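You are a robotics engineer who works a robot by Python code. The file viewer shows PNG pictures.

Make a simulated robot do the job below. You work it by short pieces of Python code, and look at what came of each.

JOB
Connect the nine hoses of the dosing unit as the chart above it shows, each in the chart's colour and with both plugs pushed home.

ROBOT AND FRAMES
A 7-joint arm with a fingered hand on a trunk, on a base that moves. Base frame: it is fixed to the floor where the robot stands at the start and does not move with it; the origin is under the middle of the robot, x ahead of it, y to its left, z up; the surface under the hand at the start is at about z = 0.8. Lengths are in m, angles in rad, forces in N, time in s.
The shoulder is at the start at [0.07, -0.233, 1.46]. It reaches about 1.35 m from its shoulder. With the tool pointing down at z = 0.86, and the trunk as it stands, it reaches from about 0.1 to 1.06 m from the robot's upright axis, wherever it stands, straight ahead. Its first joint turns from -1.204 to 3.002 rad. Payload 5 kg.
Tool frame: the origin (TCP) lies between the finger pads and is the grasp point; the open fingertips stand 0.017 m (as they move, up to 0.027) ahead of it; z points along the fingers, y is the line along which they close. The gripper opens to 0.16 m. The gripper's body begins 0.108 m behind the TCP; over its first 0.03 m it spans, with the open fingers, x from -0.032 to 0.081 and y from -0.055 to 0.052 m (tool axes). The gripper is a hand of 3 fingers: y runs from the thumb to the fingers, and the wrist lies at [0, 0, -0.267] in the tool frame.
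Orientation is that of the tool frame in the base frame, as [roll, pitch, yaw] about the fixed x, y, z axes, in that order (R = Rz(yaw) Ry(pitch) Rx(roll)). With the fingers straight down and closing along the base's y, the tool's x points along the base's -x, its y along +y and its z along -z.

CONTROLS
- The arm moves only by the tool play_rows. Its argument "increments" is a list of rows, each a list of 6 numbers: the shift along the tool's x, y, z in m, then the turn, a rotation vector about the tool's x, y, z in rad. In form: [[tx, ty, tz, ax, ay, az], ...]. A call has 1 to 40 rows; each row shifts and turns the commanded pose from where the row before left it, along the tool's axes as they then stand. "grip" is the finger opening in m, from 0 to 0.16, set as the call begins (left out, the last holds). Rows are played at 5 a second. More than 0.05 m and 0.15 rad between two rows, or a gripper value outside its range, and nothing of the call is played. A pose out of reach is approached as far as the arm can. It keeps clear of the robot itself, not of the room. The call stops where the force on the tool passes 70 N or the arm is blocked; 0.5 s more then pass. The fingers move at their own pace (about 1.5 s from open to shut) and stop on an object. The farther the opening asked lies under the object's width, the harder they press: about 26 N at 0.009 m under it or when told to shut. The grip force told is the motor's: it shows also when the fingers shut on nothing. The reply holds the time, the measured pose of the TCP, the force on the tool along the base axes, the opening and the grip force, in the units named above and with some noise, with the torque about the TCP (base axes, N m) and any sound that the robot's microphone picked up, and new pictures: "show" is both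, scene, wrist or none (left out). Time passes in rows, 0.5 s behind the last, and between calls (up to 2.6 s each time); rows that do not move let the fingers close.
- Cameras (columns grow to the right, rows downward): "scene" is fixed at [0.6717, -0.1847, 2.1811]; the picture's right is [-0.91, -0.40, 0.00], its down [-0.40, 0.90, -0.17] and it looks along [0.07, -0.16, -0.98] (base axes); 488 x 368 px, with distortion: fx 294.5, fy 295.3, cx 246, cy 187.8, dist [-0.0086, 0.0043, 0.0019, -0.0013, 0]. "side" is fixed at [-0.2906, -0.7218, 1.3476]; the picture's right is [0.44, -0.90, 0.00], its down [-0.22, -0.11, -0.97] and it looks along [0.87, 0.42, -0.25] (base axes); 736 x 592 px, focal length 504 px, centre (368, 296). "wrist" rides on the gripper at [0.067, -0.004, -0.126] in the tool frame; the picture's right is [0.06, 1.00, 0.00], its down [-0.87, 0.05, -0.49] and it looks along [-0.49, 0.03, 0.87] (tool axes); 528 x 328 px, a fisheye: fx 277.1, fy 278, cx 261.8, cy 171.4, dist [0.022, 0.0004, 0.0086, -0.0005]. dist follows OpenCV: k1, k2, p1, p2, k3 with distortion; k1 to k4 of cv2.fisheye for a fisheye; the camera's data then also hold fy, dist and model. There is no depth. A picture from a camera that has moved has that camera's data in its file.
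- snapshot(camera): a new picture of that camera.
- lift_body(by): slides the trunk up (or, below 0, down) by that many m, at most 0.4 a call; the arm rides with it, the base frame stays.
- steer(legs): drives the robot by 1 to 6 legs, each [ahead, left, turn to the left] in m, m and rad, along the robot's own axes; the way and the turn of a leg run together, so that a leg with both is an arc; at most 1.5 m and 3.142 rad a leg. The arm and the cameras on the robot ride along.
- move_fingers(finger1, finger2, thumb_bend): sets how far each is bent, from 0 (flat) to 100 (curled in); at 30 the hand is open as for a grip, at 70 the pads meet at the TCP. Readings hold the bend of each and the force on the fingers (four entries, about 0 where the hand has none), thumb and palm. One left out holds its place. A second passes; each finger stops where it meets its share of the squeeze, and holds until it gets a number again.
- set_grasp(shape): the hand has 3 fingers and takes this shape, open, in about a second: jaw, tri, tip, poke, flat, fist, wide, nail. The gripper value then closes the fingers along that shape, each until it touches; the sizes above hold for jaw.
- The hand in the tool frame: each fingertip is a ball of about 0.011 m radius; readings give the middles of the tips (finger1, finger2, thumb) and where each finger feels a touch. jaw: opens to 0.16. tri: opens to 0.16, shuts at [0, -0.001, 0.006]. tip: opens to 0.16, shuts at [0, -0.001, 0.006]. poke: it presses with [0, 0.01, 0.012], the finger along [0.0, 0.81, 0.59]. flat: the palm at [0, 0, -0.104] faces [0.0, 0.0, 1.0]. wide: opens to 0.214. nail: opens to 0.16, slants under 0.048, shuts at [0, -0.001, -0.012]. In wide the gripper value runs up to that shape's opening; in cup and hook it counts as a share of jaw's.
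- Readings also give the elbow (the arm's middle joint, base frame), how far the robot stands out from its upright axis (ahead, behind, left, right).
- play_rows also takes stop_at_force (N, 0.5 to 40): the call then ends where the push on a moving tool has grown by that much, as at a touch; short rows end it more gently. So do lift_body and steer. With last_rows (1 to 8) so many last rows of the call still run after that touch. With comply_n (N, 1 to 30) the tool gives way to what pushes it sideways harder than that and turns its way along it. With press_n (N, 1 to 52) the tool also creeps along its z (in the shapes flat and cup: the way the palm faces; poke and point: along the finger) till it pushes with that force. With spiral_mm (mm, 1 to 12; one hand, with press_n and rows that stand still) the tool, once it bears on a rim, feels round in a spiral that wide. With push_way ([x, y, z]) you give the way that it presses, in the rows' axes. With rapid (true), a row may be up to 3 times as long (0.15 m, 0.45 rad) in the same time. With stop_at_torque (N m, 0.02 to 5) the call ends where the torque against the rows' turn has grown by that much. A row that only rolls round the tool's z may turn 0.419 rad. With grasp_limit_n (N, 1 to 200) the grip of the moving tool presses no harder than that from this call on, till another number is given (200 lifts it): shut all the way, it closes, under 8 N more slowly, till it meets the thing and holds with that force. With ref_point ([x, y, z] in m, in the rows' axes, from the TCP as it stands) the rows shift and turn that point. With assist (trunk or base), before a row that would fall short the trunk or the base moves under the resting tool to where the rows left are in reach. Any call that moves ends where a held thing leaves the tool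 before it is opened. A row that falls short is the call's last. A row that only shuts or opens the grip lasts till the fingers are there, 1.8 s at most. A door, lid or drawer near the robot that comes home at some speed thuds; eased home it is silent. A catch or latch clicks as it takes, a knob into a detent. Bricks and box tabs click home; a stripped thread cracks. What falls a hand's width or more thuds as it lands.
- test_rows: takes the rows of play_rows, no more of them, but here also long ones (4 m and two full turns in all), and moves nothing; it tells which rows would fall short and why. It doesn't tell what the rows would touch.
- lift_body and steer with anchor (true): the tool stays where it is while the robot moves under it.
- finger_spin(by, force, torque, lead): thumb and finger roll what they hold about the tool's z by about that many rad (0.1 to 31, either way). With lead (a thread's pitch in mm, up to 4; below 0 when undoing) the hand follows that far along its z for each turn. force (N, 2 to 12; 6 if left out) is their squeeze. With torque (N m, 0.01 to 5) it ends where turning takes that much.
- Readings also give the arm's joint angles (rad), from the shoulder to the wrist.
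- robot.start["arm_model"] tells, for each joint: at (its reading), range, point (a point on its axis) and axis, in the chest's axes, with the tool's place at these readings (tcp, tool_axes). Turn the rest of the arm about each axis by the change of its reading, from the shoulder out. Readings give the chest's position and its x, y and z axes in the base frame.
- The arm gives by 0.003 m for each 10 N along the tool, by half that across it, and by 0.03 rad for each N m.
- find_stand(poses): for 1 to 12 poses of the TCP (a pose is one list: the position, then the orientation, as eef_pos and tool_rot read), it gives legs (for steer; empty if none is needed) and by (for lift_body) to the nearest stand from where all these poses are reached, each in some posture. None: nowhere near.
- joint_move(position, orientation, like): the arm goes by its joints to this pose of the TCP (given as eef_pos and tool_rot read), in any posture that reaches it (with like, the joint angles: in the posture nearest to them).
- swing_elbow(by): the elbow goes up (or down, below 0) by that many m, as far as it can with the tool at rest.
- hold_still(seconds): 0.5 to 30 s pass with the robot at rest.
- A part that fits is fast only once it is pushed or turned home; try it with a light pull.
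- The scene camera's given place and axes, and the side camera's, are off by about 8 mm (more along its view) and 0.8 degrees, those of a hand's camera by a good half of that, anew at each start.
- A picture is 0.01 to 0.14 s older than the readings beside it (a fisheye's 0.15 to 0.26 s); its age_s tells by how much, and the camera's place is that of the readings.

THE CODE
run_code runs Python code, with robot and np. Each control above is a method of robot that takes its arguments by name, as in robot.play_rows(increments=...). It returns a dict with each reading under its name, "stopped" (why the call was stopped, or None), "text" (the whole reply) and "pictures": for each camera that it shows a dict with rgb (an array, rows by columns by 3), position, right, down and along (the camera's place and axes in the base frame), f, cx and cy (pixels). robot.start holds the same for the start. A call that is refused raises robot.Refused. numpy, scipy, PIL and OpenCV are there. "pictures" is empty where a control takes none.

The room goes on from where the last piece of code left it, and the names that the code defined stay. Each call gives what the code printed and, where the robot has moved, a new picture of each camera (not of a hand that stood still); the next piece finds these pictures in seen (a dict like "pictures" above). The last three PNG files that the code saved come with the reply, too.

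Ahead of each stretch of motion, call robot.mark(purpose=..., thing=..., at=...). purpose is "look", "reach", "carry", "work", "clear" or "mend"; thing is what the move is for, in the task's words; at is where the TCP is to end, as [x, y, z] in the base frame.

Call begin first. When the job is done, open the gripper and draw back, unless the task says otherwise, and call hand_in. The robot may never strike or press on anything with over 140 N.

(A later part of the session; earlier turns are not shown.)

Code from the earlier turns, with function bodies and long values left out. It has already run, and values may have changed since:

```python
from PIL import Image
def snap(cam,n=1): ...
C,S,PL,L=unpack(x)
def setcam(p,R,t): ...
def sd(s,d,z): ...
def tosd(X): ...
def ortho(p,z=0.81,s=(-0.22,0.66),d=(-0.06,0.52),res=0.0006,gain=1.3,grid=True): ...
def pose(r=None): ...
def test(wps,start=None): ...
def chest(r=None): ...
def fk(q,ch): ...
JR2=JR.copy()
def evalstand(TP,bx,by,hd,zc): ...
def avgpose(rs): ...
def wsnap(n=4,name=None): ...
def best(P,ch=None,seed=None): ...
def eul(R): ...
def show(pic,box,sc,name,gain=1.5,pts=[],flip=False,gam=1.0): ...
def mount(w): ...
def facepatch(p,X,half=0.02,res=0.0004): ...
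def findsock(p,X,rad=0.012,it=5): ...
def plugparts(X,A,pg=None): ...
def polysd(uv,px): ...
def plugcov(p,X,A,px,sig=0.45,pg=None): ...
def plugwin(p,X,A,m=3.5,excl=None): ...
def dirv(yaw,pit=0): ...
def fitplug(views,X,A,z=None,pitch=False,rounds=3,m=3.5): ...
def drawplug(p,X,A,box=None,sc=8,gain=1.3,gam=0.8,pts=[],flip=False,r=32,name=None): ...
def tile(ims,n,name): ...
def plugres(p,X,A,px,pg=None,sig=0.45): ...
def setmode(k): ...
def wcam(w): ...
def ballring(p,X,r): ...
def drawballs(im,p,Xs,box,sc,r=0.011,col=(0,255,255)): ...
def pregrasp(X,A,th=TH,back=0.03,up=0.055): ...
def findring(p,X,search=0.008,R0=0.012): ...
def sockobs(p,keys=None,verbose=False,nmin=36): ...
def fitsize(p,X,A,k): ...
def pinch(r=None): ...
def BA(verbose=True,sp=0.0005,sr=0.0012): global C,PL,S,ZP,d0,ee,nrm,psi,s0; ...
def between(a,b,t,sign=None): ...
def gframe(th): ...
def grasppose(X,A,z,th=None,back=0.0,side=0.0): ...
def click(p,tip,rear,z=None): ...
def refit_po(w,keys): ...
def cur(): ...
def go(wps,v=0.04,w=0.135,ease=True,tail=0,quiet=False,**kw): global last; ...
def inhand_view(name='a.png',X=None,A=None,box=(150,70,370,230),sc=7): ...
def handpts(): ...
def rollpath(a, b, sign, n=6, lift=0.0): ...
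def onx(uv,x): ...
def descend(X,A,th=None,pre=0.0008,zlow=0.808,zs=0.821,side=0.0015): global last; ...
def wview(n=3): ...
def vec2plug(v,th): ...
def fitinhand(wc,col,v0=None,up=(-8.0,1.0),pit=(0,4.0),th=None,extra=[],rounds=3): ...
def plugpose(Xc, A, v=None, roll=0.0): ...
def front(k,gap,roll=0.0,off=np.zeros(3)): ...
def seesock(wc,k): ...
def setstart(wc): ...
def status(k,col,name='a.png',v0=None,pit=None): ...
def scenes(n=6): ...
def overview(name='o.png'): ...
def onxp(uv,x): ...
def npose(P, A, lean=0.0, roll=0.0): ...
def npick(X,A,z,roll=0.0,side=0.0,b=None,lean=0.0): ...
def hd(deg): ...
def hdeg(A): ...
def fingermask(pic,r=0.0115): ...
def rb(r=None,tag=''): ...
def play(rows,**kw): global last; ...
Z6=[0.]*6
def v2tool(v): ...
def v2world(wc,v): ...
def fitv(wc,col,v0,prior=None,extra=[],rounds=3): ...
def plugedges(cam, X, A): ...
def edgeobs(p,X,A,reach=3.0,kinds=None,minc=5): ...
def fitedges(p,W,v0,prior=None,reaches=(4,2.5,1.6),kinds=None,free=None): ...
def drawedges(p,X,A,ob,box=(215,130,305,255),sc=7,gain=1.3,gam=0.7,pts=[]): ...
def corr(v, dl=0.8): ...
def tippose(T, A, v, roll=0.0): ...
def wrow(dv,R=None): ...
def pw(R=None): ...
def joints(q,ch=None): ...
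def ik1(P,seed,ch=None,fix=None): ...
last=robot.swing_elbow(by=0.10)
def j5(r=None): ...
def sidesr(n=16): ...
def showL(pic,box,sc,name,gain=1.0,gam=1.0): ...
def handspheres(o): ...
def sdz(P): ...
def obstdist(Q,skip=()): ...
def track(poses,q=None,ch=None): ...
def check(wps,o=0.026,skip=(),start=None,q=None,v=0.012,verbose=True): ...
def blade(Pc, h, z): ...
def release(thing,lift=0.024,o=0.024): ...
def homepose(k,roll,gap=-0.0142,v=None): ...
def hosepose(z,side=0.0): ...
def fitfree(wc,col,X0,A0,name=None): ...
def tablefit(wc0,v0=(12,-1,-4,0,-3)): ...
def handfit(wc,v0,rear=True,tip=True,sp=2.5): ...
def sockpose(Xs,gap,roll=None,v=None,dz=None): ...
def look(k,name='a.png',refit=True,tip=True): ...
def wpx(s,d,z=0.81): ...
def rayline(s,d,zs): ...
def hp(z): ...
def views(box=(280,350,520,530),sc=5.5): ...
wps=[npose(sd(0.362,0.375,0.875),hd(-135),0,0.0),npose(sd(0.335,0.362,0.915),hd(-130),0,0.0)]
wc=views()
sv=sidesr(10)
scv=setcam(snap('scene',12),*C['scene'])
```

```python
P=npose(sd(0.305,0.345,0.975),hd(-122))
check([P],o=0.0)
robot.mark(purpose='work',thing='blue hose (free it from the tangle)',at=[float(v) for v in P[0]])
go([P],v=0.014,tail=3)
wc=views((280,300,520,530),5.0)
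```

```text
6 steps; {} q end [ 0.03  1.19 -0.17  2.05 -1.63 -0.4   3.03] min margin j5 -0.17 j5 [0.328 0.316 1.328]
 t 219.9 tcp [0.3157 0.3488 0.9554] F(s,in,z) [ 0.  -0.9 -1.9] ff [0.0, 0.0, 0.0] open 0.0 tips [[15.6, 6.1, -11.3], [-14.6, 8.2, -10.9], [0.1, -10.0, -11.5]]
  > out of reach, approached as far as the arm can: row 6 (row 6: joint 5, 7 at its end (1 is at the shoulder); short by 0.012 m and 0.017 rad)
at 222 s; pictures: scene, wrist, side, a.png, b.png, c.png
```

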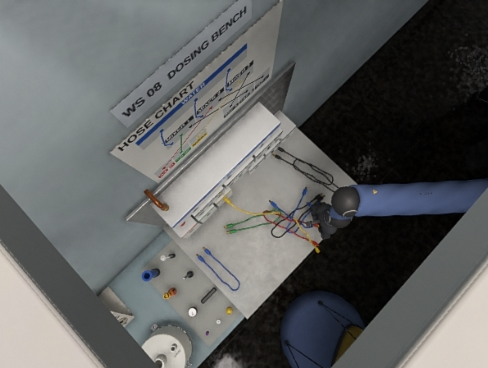

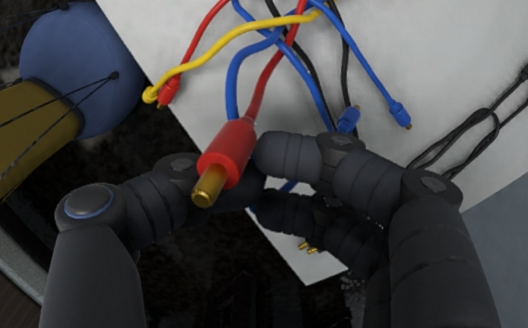

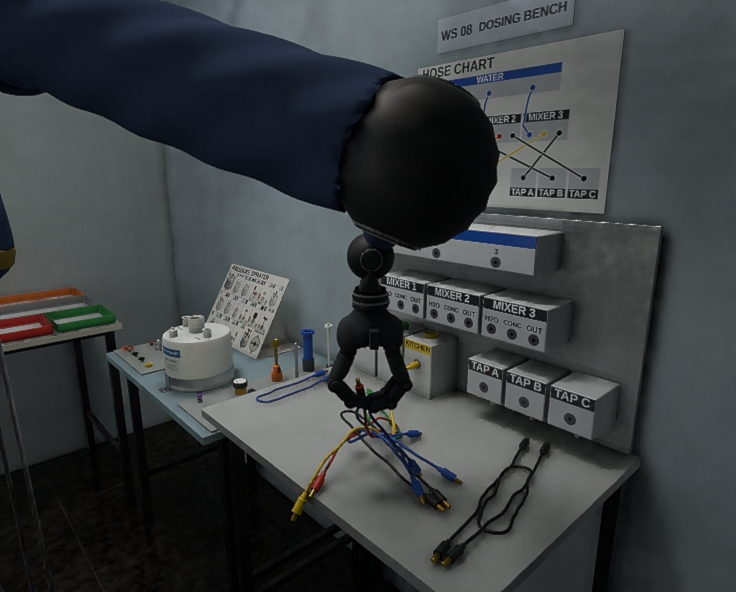

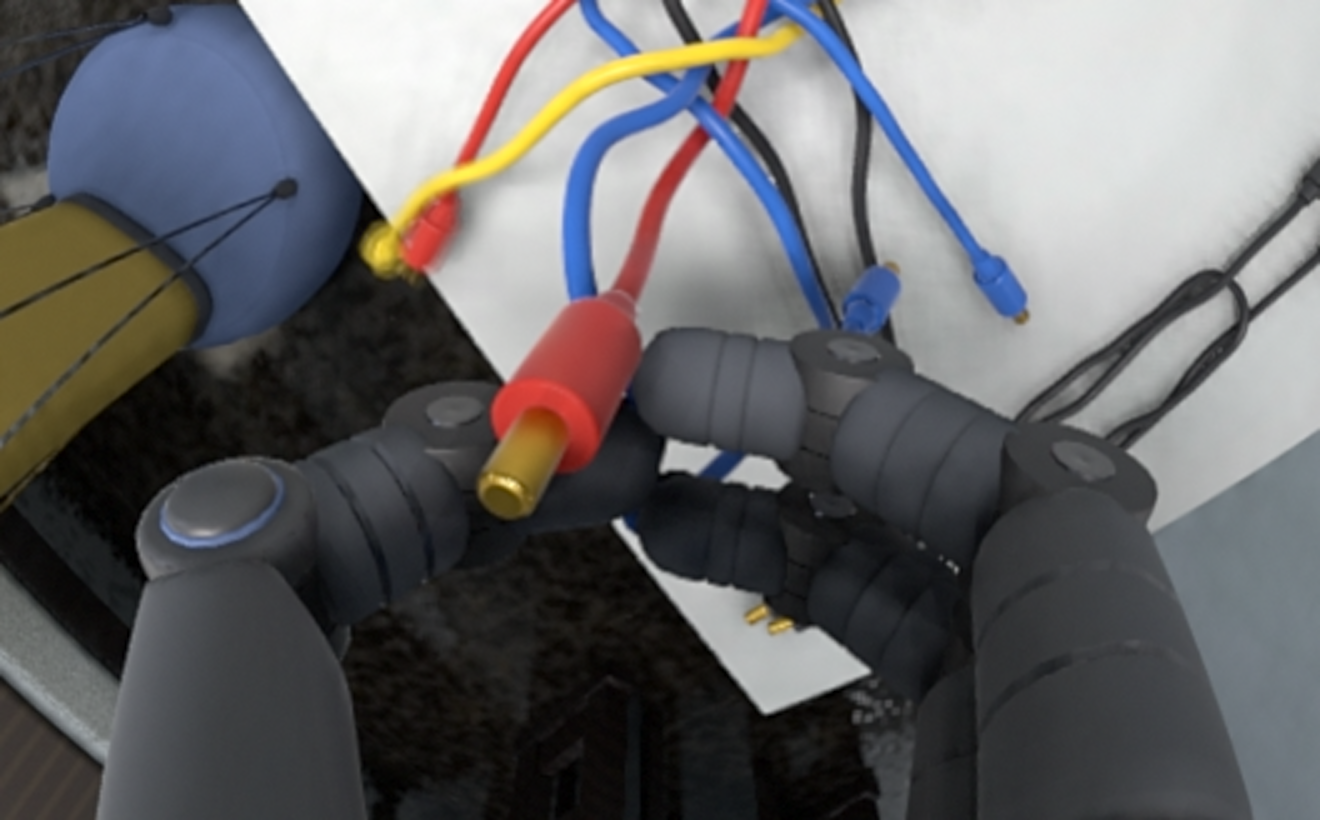

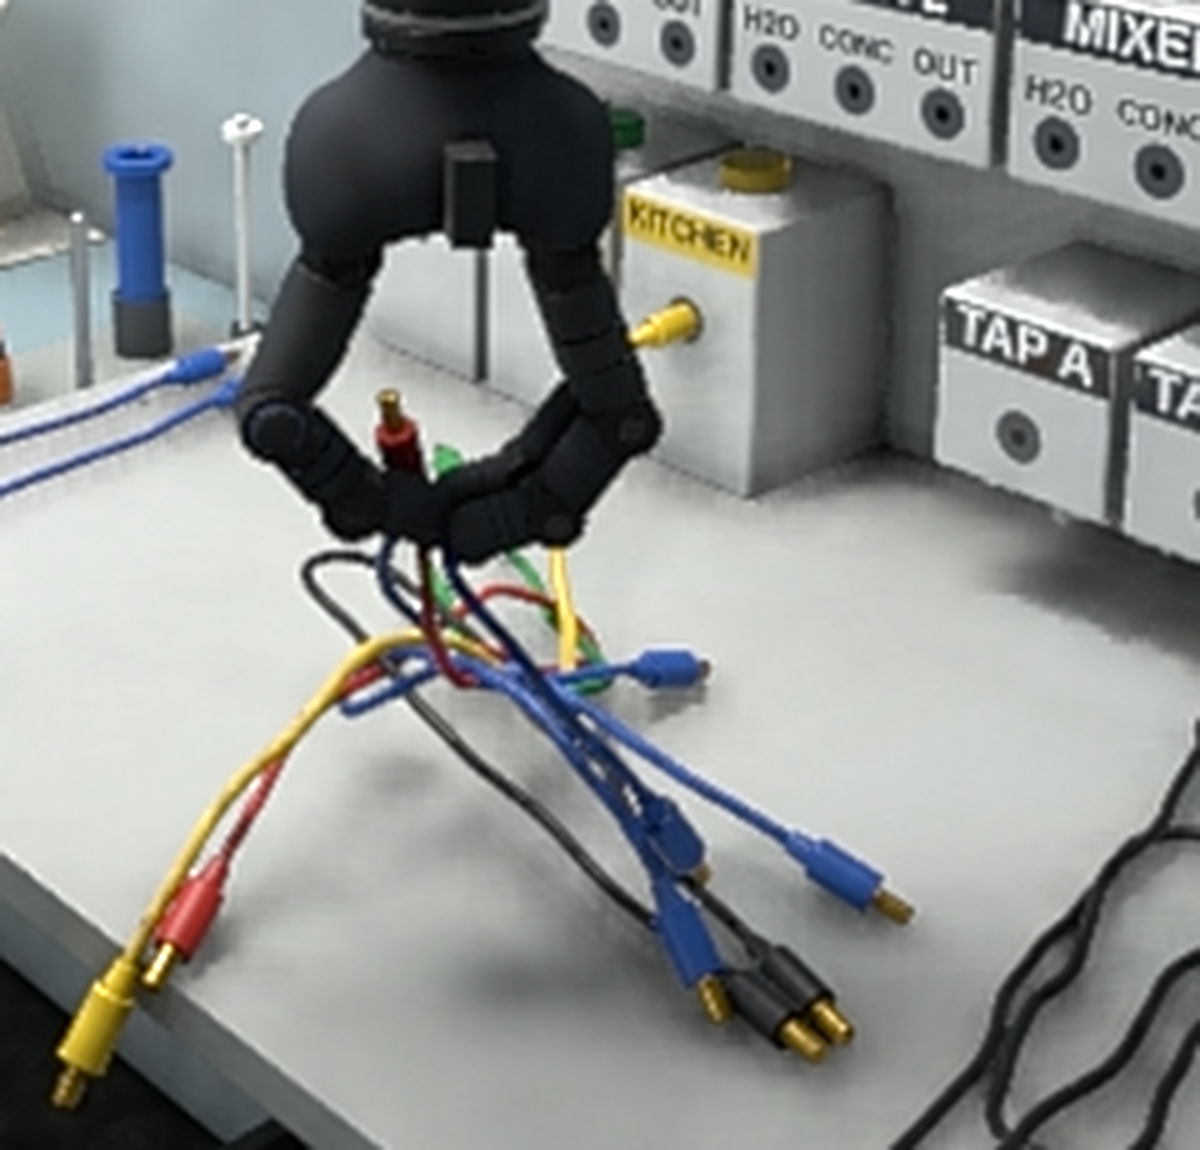

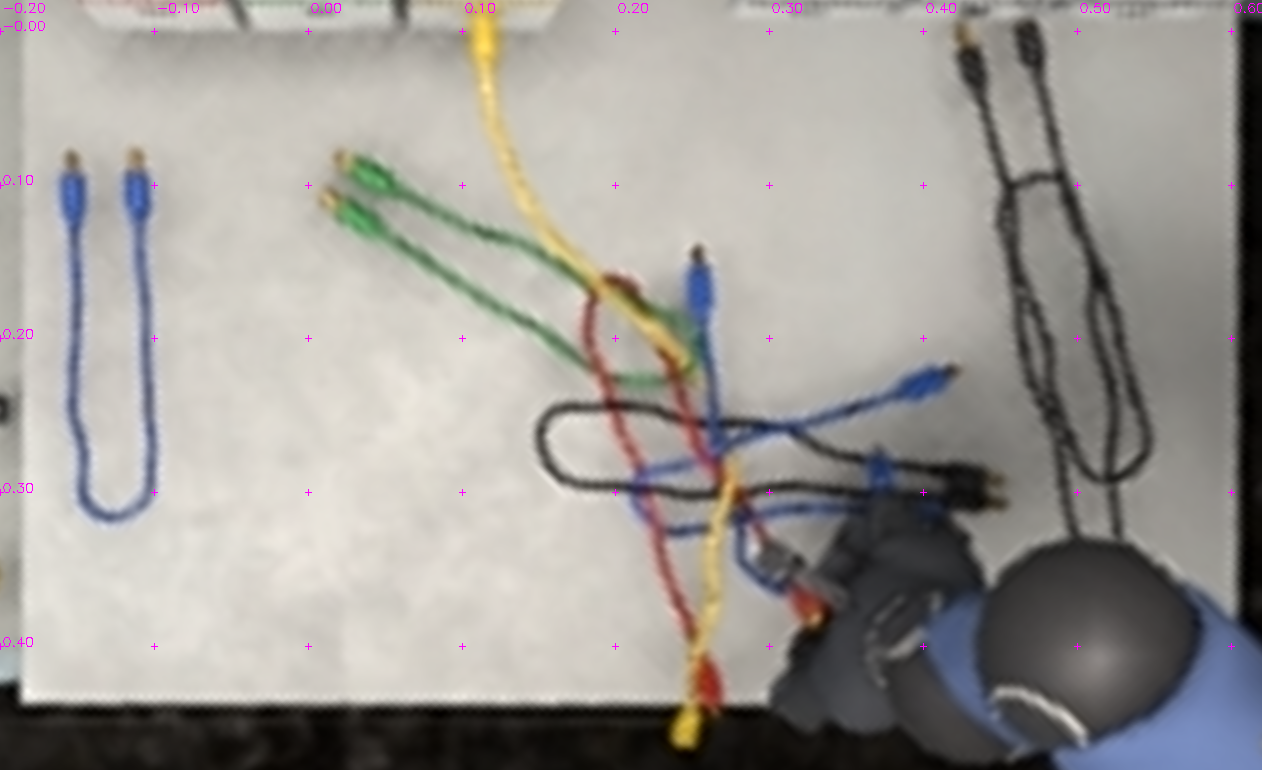

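```python
print(JR2.round(2)); print(np.round(last['joint angles'],2), last['elbow'])
def nullfam(P=None,q=None,n=60,step=0.05):
    P=pose() if P is None else P; q0=np.array(last['joint angles']) if q is None else np.array(q); ch=chest(); out=[]
    for sg in (1,-1):
        q=track([P],q0)[0][0]; prev=None
        for i in range(n):
            p,R,pts,ax=fk(q,ch); J=np.c_[np.cross(ax,p-pts),0.3*ax].T; nv=np.linalg.svd(J)[2][-1]
            if prev is None: nv=nv*sg*np.sign(nv[2])
            elif nv@prev<0: nv=-nv
            prev=nv; q,pts=track([P],q+nv*step)[0]
            out.append((sg*(i+1),q.copy(),pts[3].copy(),tosd(pts[4])))
    return sorted(out,key=lambda t:t[0])
for i,q,e,j in nullfam(n=70)[::6]:
    mg=np.minimum(q-JR2[:,0],JR2[:,1]-q); print(i,q.round(2),'elbow',e.round(2),'j5',j.round(3),'margin j%d %.2f'%(mg.argmin()+1,mg.min()))
```

```text
[[-1.15  2.97]
 [-0.4   2.57]
 [-2.57  2.57]
 [ 0.03  2.51]
 [-1.47  1.47]
 [-1.6   1.6 ]
 [-3.    3.  ]]
[ 0.01  1.27 -0.27  2.04 -1.48 -0.39  3.03] [0.0578, -0.5764, 1.3633]
-70 [ 2.14  1.26 -2.86  2.08 -0.83 -0.18  3.17] elbow [ 0.19 -0.58  1.6 ] j5 [0.326 0.334 1.315] margin j3 -0.30
-64 [ 2.01  1.35 -2.65  2.07 -0.95 -0.21  3.14] elbow [ 0.16 -0.59  1.56] j5 [0.328 0.332 1.314] margin j7 -0.14
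-58 [ 1.83  1.4  -2.42  2.07 -1.02 -0.23  3.12] elbow [ 0.14 -0.6   1.54] j5 [0.329 0.331 1.314] margin j7 -0.12
-52 [ 1.64  1.43 -2.2   2.07 -1.07 -0.24  3.11] elbow [ 0.13 -0.6   1.52] j5 [0.33  0.33  1.314] margin j7 -0.11
-46 [ 1.44  1.44 -1.97  2.06 -1.1  -0.25  3.1 ] elbow [ 0.13 -0.6   1.51] j5 [0.331 0.33  1.313] margin j7 -0.10
-40 [ 1.24  1.45 -1.75  2.06 -1.13 -0.26  3.09] elbow [ 0.12 -0.6   1.5 ] j5 [0.331 0.329 1.313] margin j7 -0.09
-34 [ 1.04  1.45 -1.53  2.06 -1.16 -0.27  3.08] elbow [ 0.11 -0.6   1.48] j5 [0.332 0.329 1.313] margin j7 -0.08
-28 [ 0.84  1.45 -1.31  2.06 -1.19 -0.28  3.08] elbow [ 0.11 -0.6   1.47] j5 [0.333 0.328 1.313] margin j7 -0.08
-22 [ 0.64  1.44 -1.09  2.06 -1.22 -0.29  3.07] elbow [ 0.1  -0.6   1.46] j5 [0.333 0.327 1.312] margin j7 -0.07
-16 [ 0.45  1.42 -0.86  2.05 -1.26 -0.31  3.06] elbow [ 0.09 -0.6   1.44] j5 [0.334 0.327 1.312] margin j7 -0.06
-10 [ 0.26  1.39 -0.64  2.05 -1.32 -0.32  3.05] elbow [ 0.08 -0.6   1.42] j5 [0.336 0.325 1.311] margin j7 -0.05
-4 [ 0.1   1.33 -0.41  2.04 -1.4  -0.35  3.04] elbow [ 0.07 -0.59  1.39] j5 [0.338 0.324 1.31 ] margin j7 -0.04
3 [-0.03  1.21 -0.17  2.03 -1.56 -0.41  3.02] elbow [ 0.05 -0.57  1.33] j5 [0.341 0.32  1.308] margin j5 -0.09
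9 [-0.06  1.06 -0.01  2.01 -1.74 -0.49  3.01] elbow [ 0.04 -0.54  1.26] j5 [0.346 0.316 1.305] margin j5 -0.28
15 [-0.04  0.9   0.13  1.99 -1.95 -0.57  3.01] elbow [ 0.05 -0.49  1.19] j5 [0.35  0.311 1.302] margin j5 -0.48
21 [ 0.01  0.75  0.24  1.97 -2.16 -0.65  3.04] elbow [ 0.06 -0.44  1.13] j5 [0.353 0.305 1.297] margin j5 -0.69
27 [ 0.07  0.62  0.34  1.96 -2.38 -0.72  3.1 ] elbow [ 0.09 -0.38  1.09] j5 [0.354 0.299 1.293] margin j5 -0.91
33 [ 0.14  0.49  0.43  1.94 -2.6  -0.78  3.18] elbow [ 0.12 -0.33  1.06] j5 [0.351 0.293 1.289] margin j5 -1.14
39 [ 0.21  0.38  0.52  1.93 -2.83 -0.82  3.28] elbow [ 0.16 -0.27  1.04] j5 [0.347 0.287 1.287] margin j5 -1.36
45 [ 0.28  0.27  0.6   1.92 -3.06 -0.84  3.39] elbow [ 0.2  -0.22  1.03] j5 [0.34  0.283 1.285] margin j5 -1.59
51 [ 0.36  0.17  0.69  1.92 -3.29 -0.83  3.51] elbow [ 0.24 -0.17  1.03] j5 [0.332 0.281 1.286] margin j5 -1.82
57 [ 0.44  0.08  0.79  1.93 -3.52 -0.81  3.62] elbow [ 0.28 -0.12  1.04] j5 [0.324 0.281 1.287] margin j5 -2.05
63 [ 0.53 -0.01  0.9   1.94 -3.74 -0.76  3.72] elbow [ 0.33 -0.07  1.06] j5 [0.318 0.284 1.29 ] margin j5 -2.27
69 [ 0.64 -0.09  1.04  1.96 -3.95 -0.71  3.79] elbow [ 0.37 -0.03  1.1 ] j5 [0.313 0.288 1.294] margin j5 -2.49
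at 222 s; pictures: none, as the robot has not moved
```

```python
P=npose(sd(0.322,0.372,0.872),hd(-116))
check([P],o=0.0); print(test([P]))
robot.mark(purpose='carry',thing='blue hose (lay it down)',at=[float(v) for v in P[0]])
go([P],v=0.022,tail=3)
wc=views((280,330,520,540),5.0)
```

```text
8 steps; {} q end [-0.09  1.21 -0.31  1.97 -1.34 -0.48  2.78] min margin j5 0.00 j5 [0.354 0.342 1.222]
every row is in reach
fingertips at the last pose, as now bent (base frame): [[0.417, -0.36, 0.883], [0.396, -0.382, 0.883], [0.395, -0.359, 0.884]]
{'stopped': None, 'text': 'every row is in reach\nfingertips at the last pose, as now bent (base frame): [[0.417, -0.36, 0.883], [0.396, -0.382, 0.883], [0.395, -0.359, 0.884]]', 'every row is in reach': '', 'fingertips at the last pose, as now bent (base frame)': [[0.417, -0.36, 0.883], [0.396, -0.382, 0.883], [0.395, -0.359, 0.884]], 'pictures': {}}
 t 223.6 tcp [0.3225 0.3732 0.8732] F(s,in,z) [-0.  -0.1  0. ] ff [0.1, 0.1, 0.2] open 0.0 tips [[15.0, 6.0, -10.4], [-14.6, 8.2, -10.9], [0.1, -10.0, -11.5]]
at 224 s; pictures: scene, wrist, side, a.png, b.png, c.png
```

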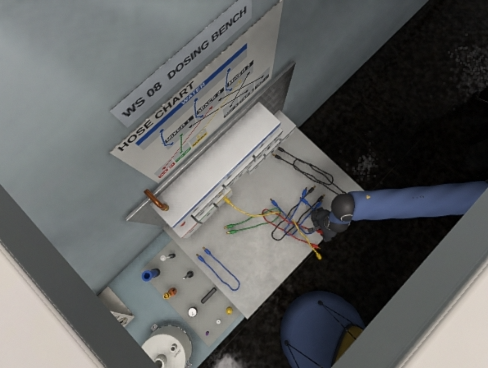

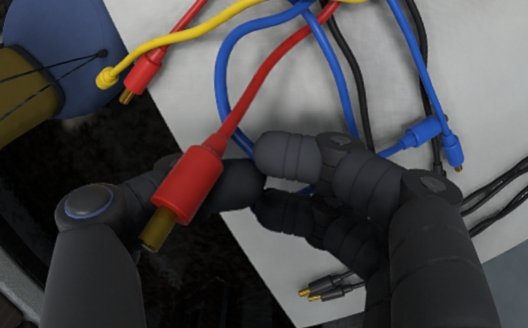

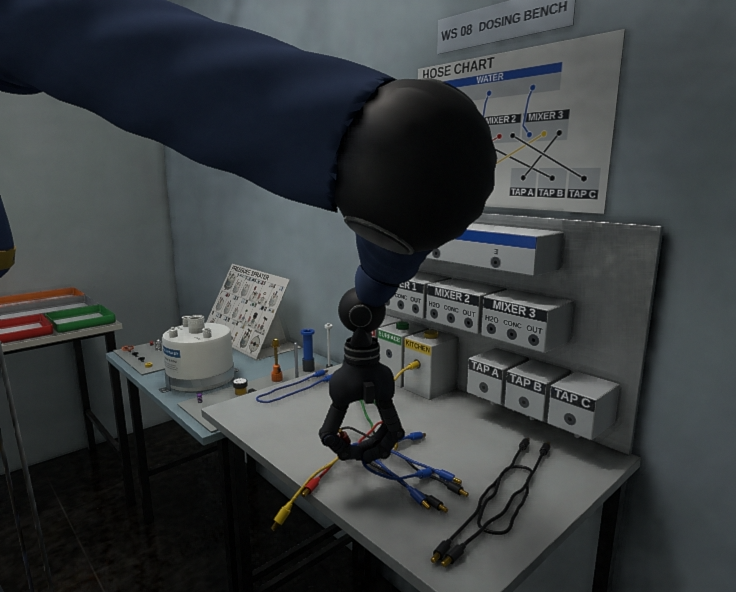

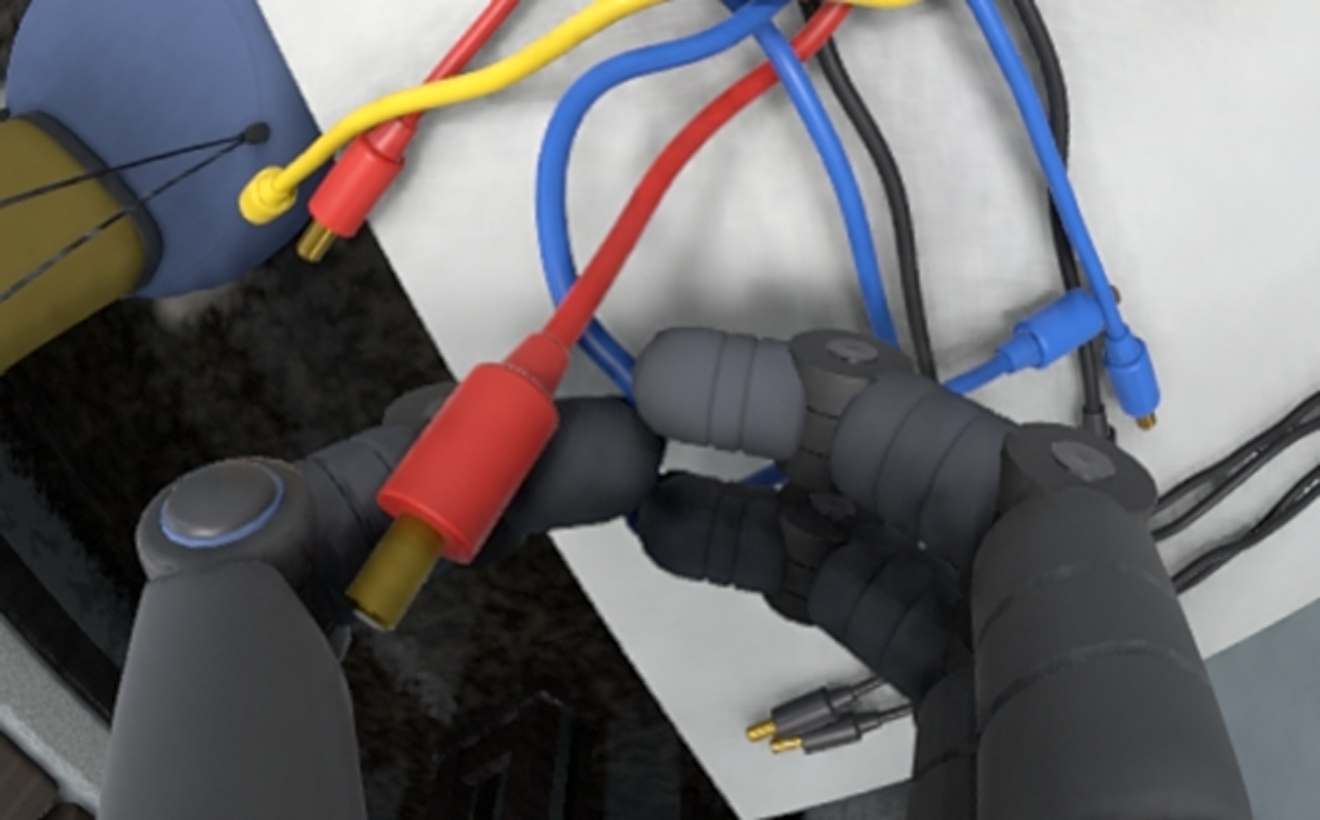

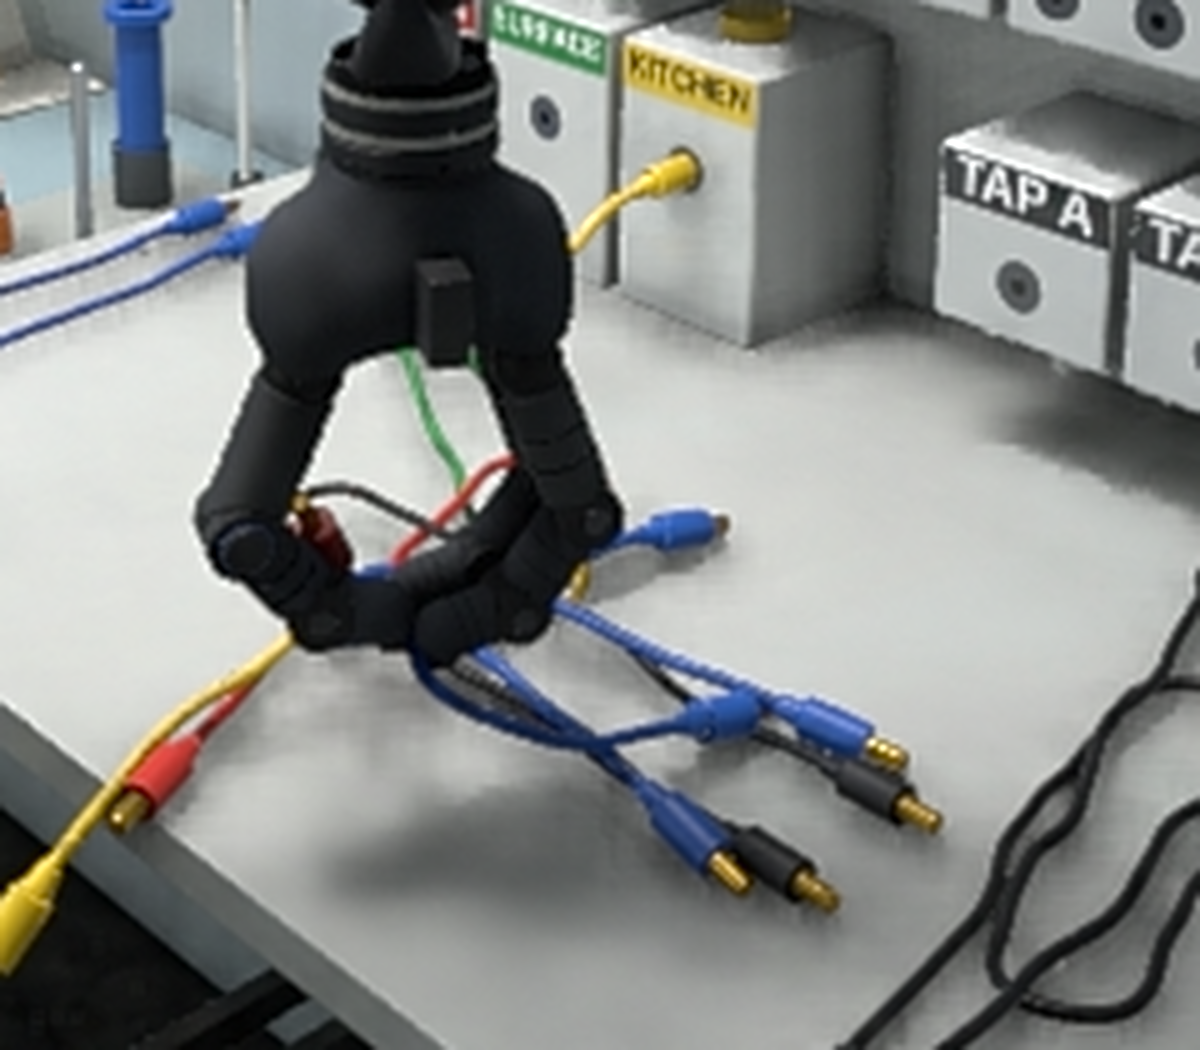

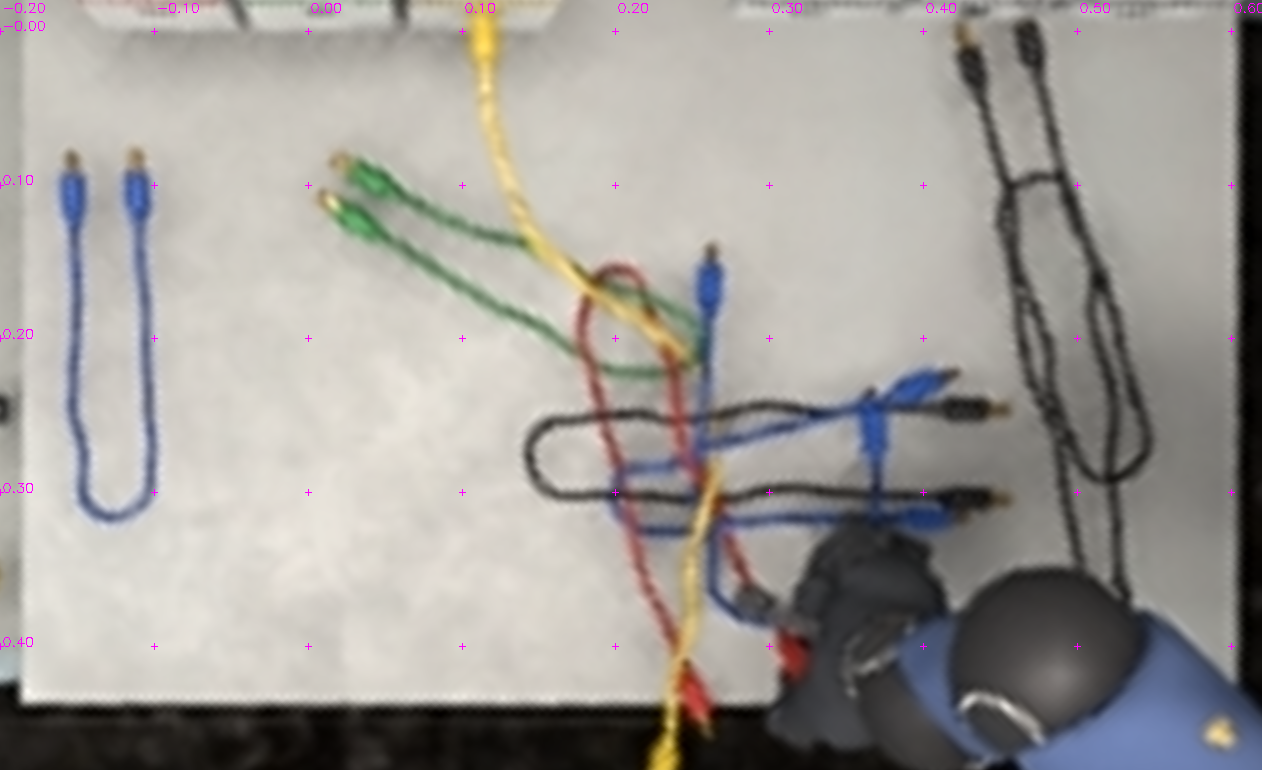

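```python
P1=npose(sd(0.335,0.368,0.870),hd(-116)); P2=npose(sd(0.385,0.372,0.872),hd(-110))
robot.mark(purpose='clear',thing='blue hose',at=[float(v) for v in P2[0]])
play([Z6,Z6],grip=0.024)
go([P1,P2],v=0.014,tail=3)
wc=views((280,380,520,560),5.0)
```

```text
t 225.0 tcp [0.3226 0.3731 0.8734] F(s,in,z) [-0.1 -0.2 -0.1] ff [0.0, 0.1, 0.1] open 0.0237 tips [[15.2, 22.0, -11.5], [-15.3, 22.9, -11.4], [0.2, -23.9, -13.0]]
 t 227.3 tcp [0.3851 0.3708 0.8695] F(s,in,z) [-0.1 -0.1 -0.1] ff [0.1, 0.1, 0.0] open 0.0237 tips [[15.2, 22.0, -11.5], [-15.3, 22.9, -11.4], [0.2, -23.9, -13.0]]
at 234 s; pictures: scene, wrist, side, a.png, b.png, c.png
```

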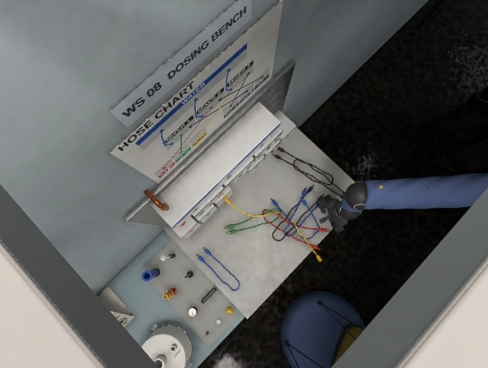

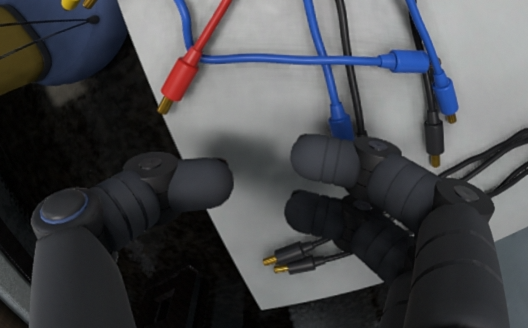

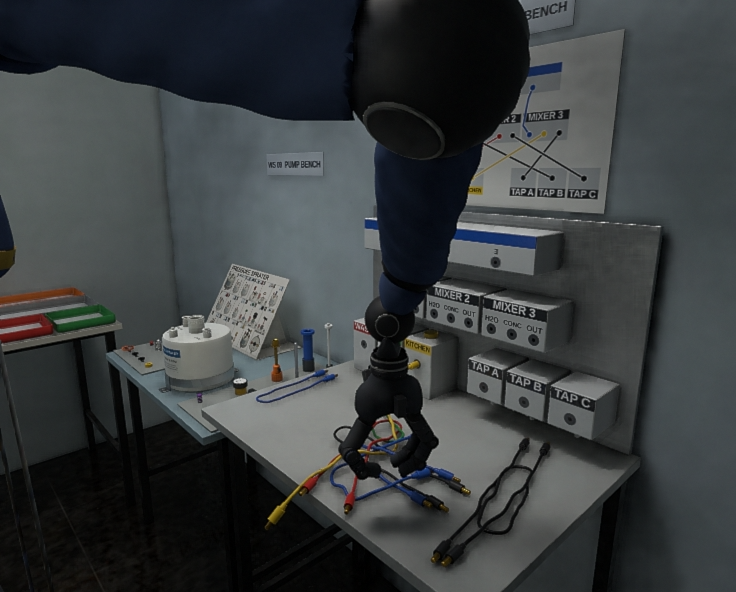

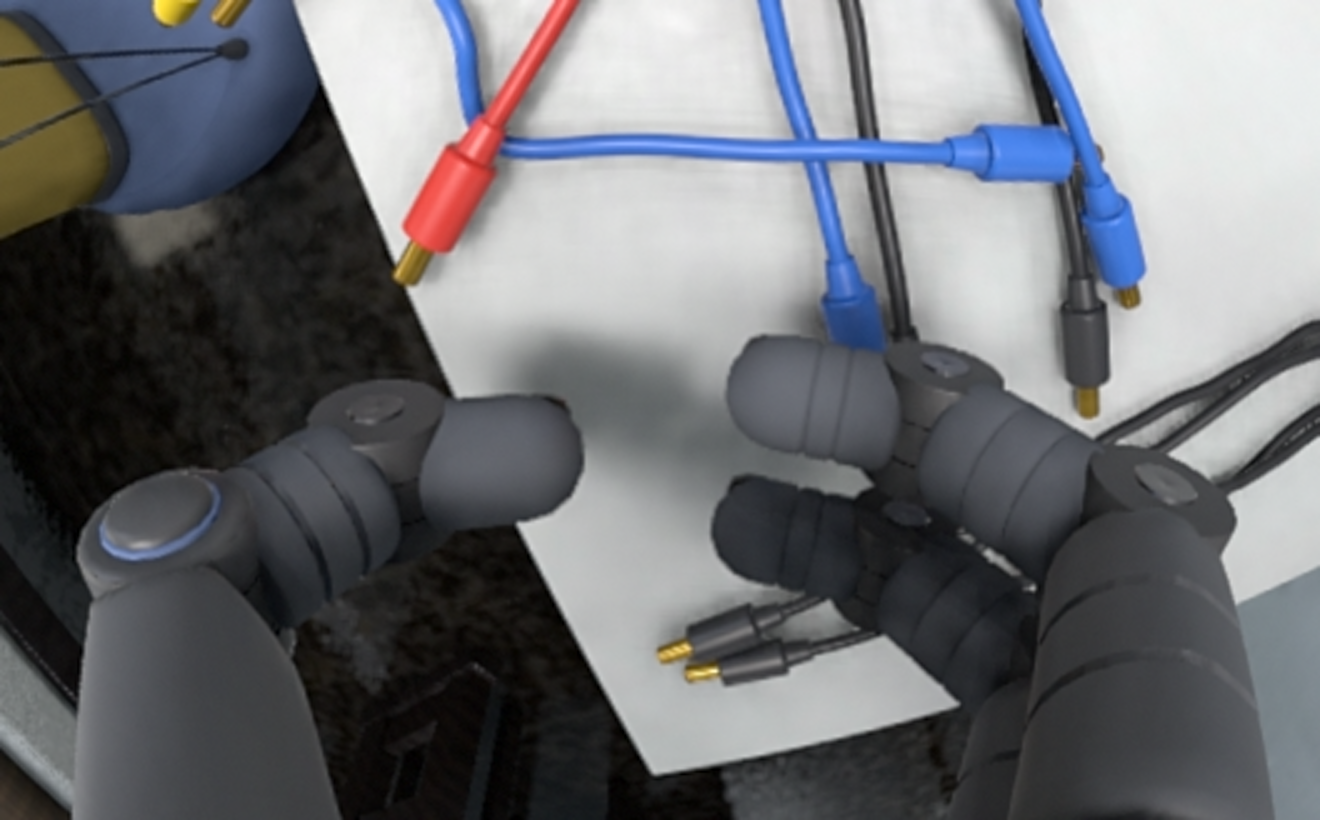

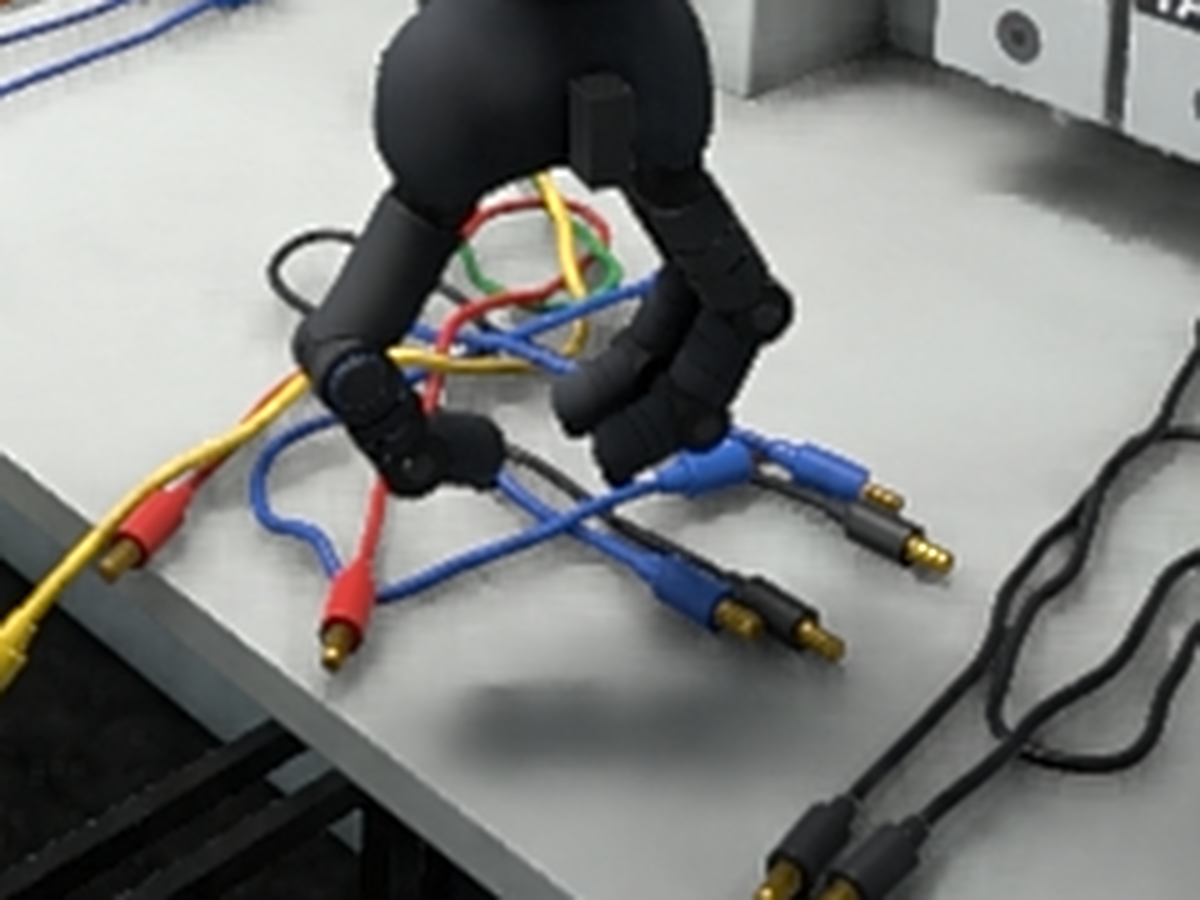

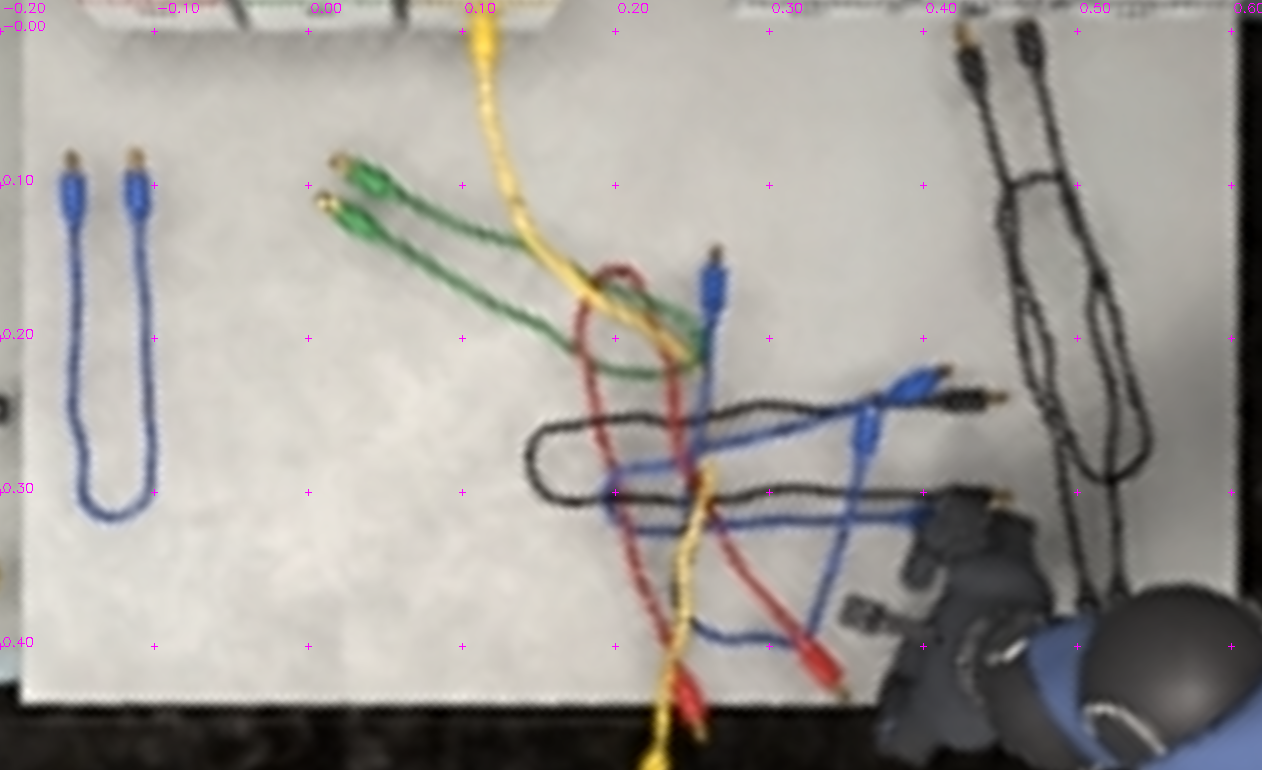

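```python
X,A=click(wc,(1103/2.5,152/2.5),(950/2.5,153/2.5),z=0.811); print(tosd(X),hdeg(A))
P=npick(X,hd(-10),0.848,b=0.013,lean=0.05)
check([P],o=0.024)
robot.mark(purpose='reach',thing='blue hose plug',at=[float(v) for v in npick(X,hd(-10),0.807,b=0.013)[0]])
go([P],v=0.03,tail=3)
wc=views((280,380,520,560),5.0)
```

```text
[0.3658 0.2561 0.811 ] -9.47262095265146
18 steps; {} q end [ 0.19  1.25 -0.59  1.73 -1.2  -0.41  0.76] min margin j5 0.27 j5 [0.392 0.266 1.202]
 t 237.5 tcp [0.3632 0.2707 0.8483] F(s,in,z) [-0.2 -0.1  0.1] ff [0.1, 0.0, 0.0] open 0.0237 tips [[15.2, 22.0, -11.5], [-15.3, 22.9, -11.4], [0.2, -23.9, -13.0]]
at 238 s; pictures: scene, wrist, side, a.png, b.png, c.png
```

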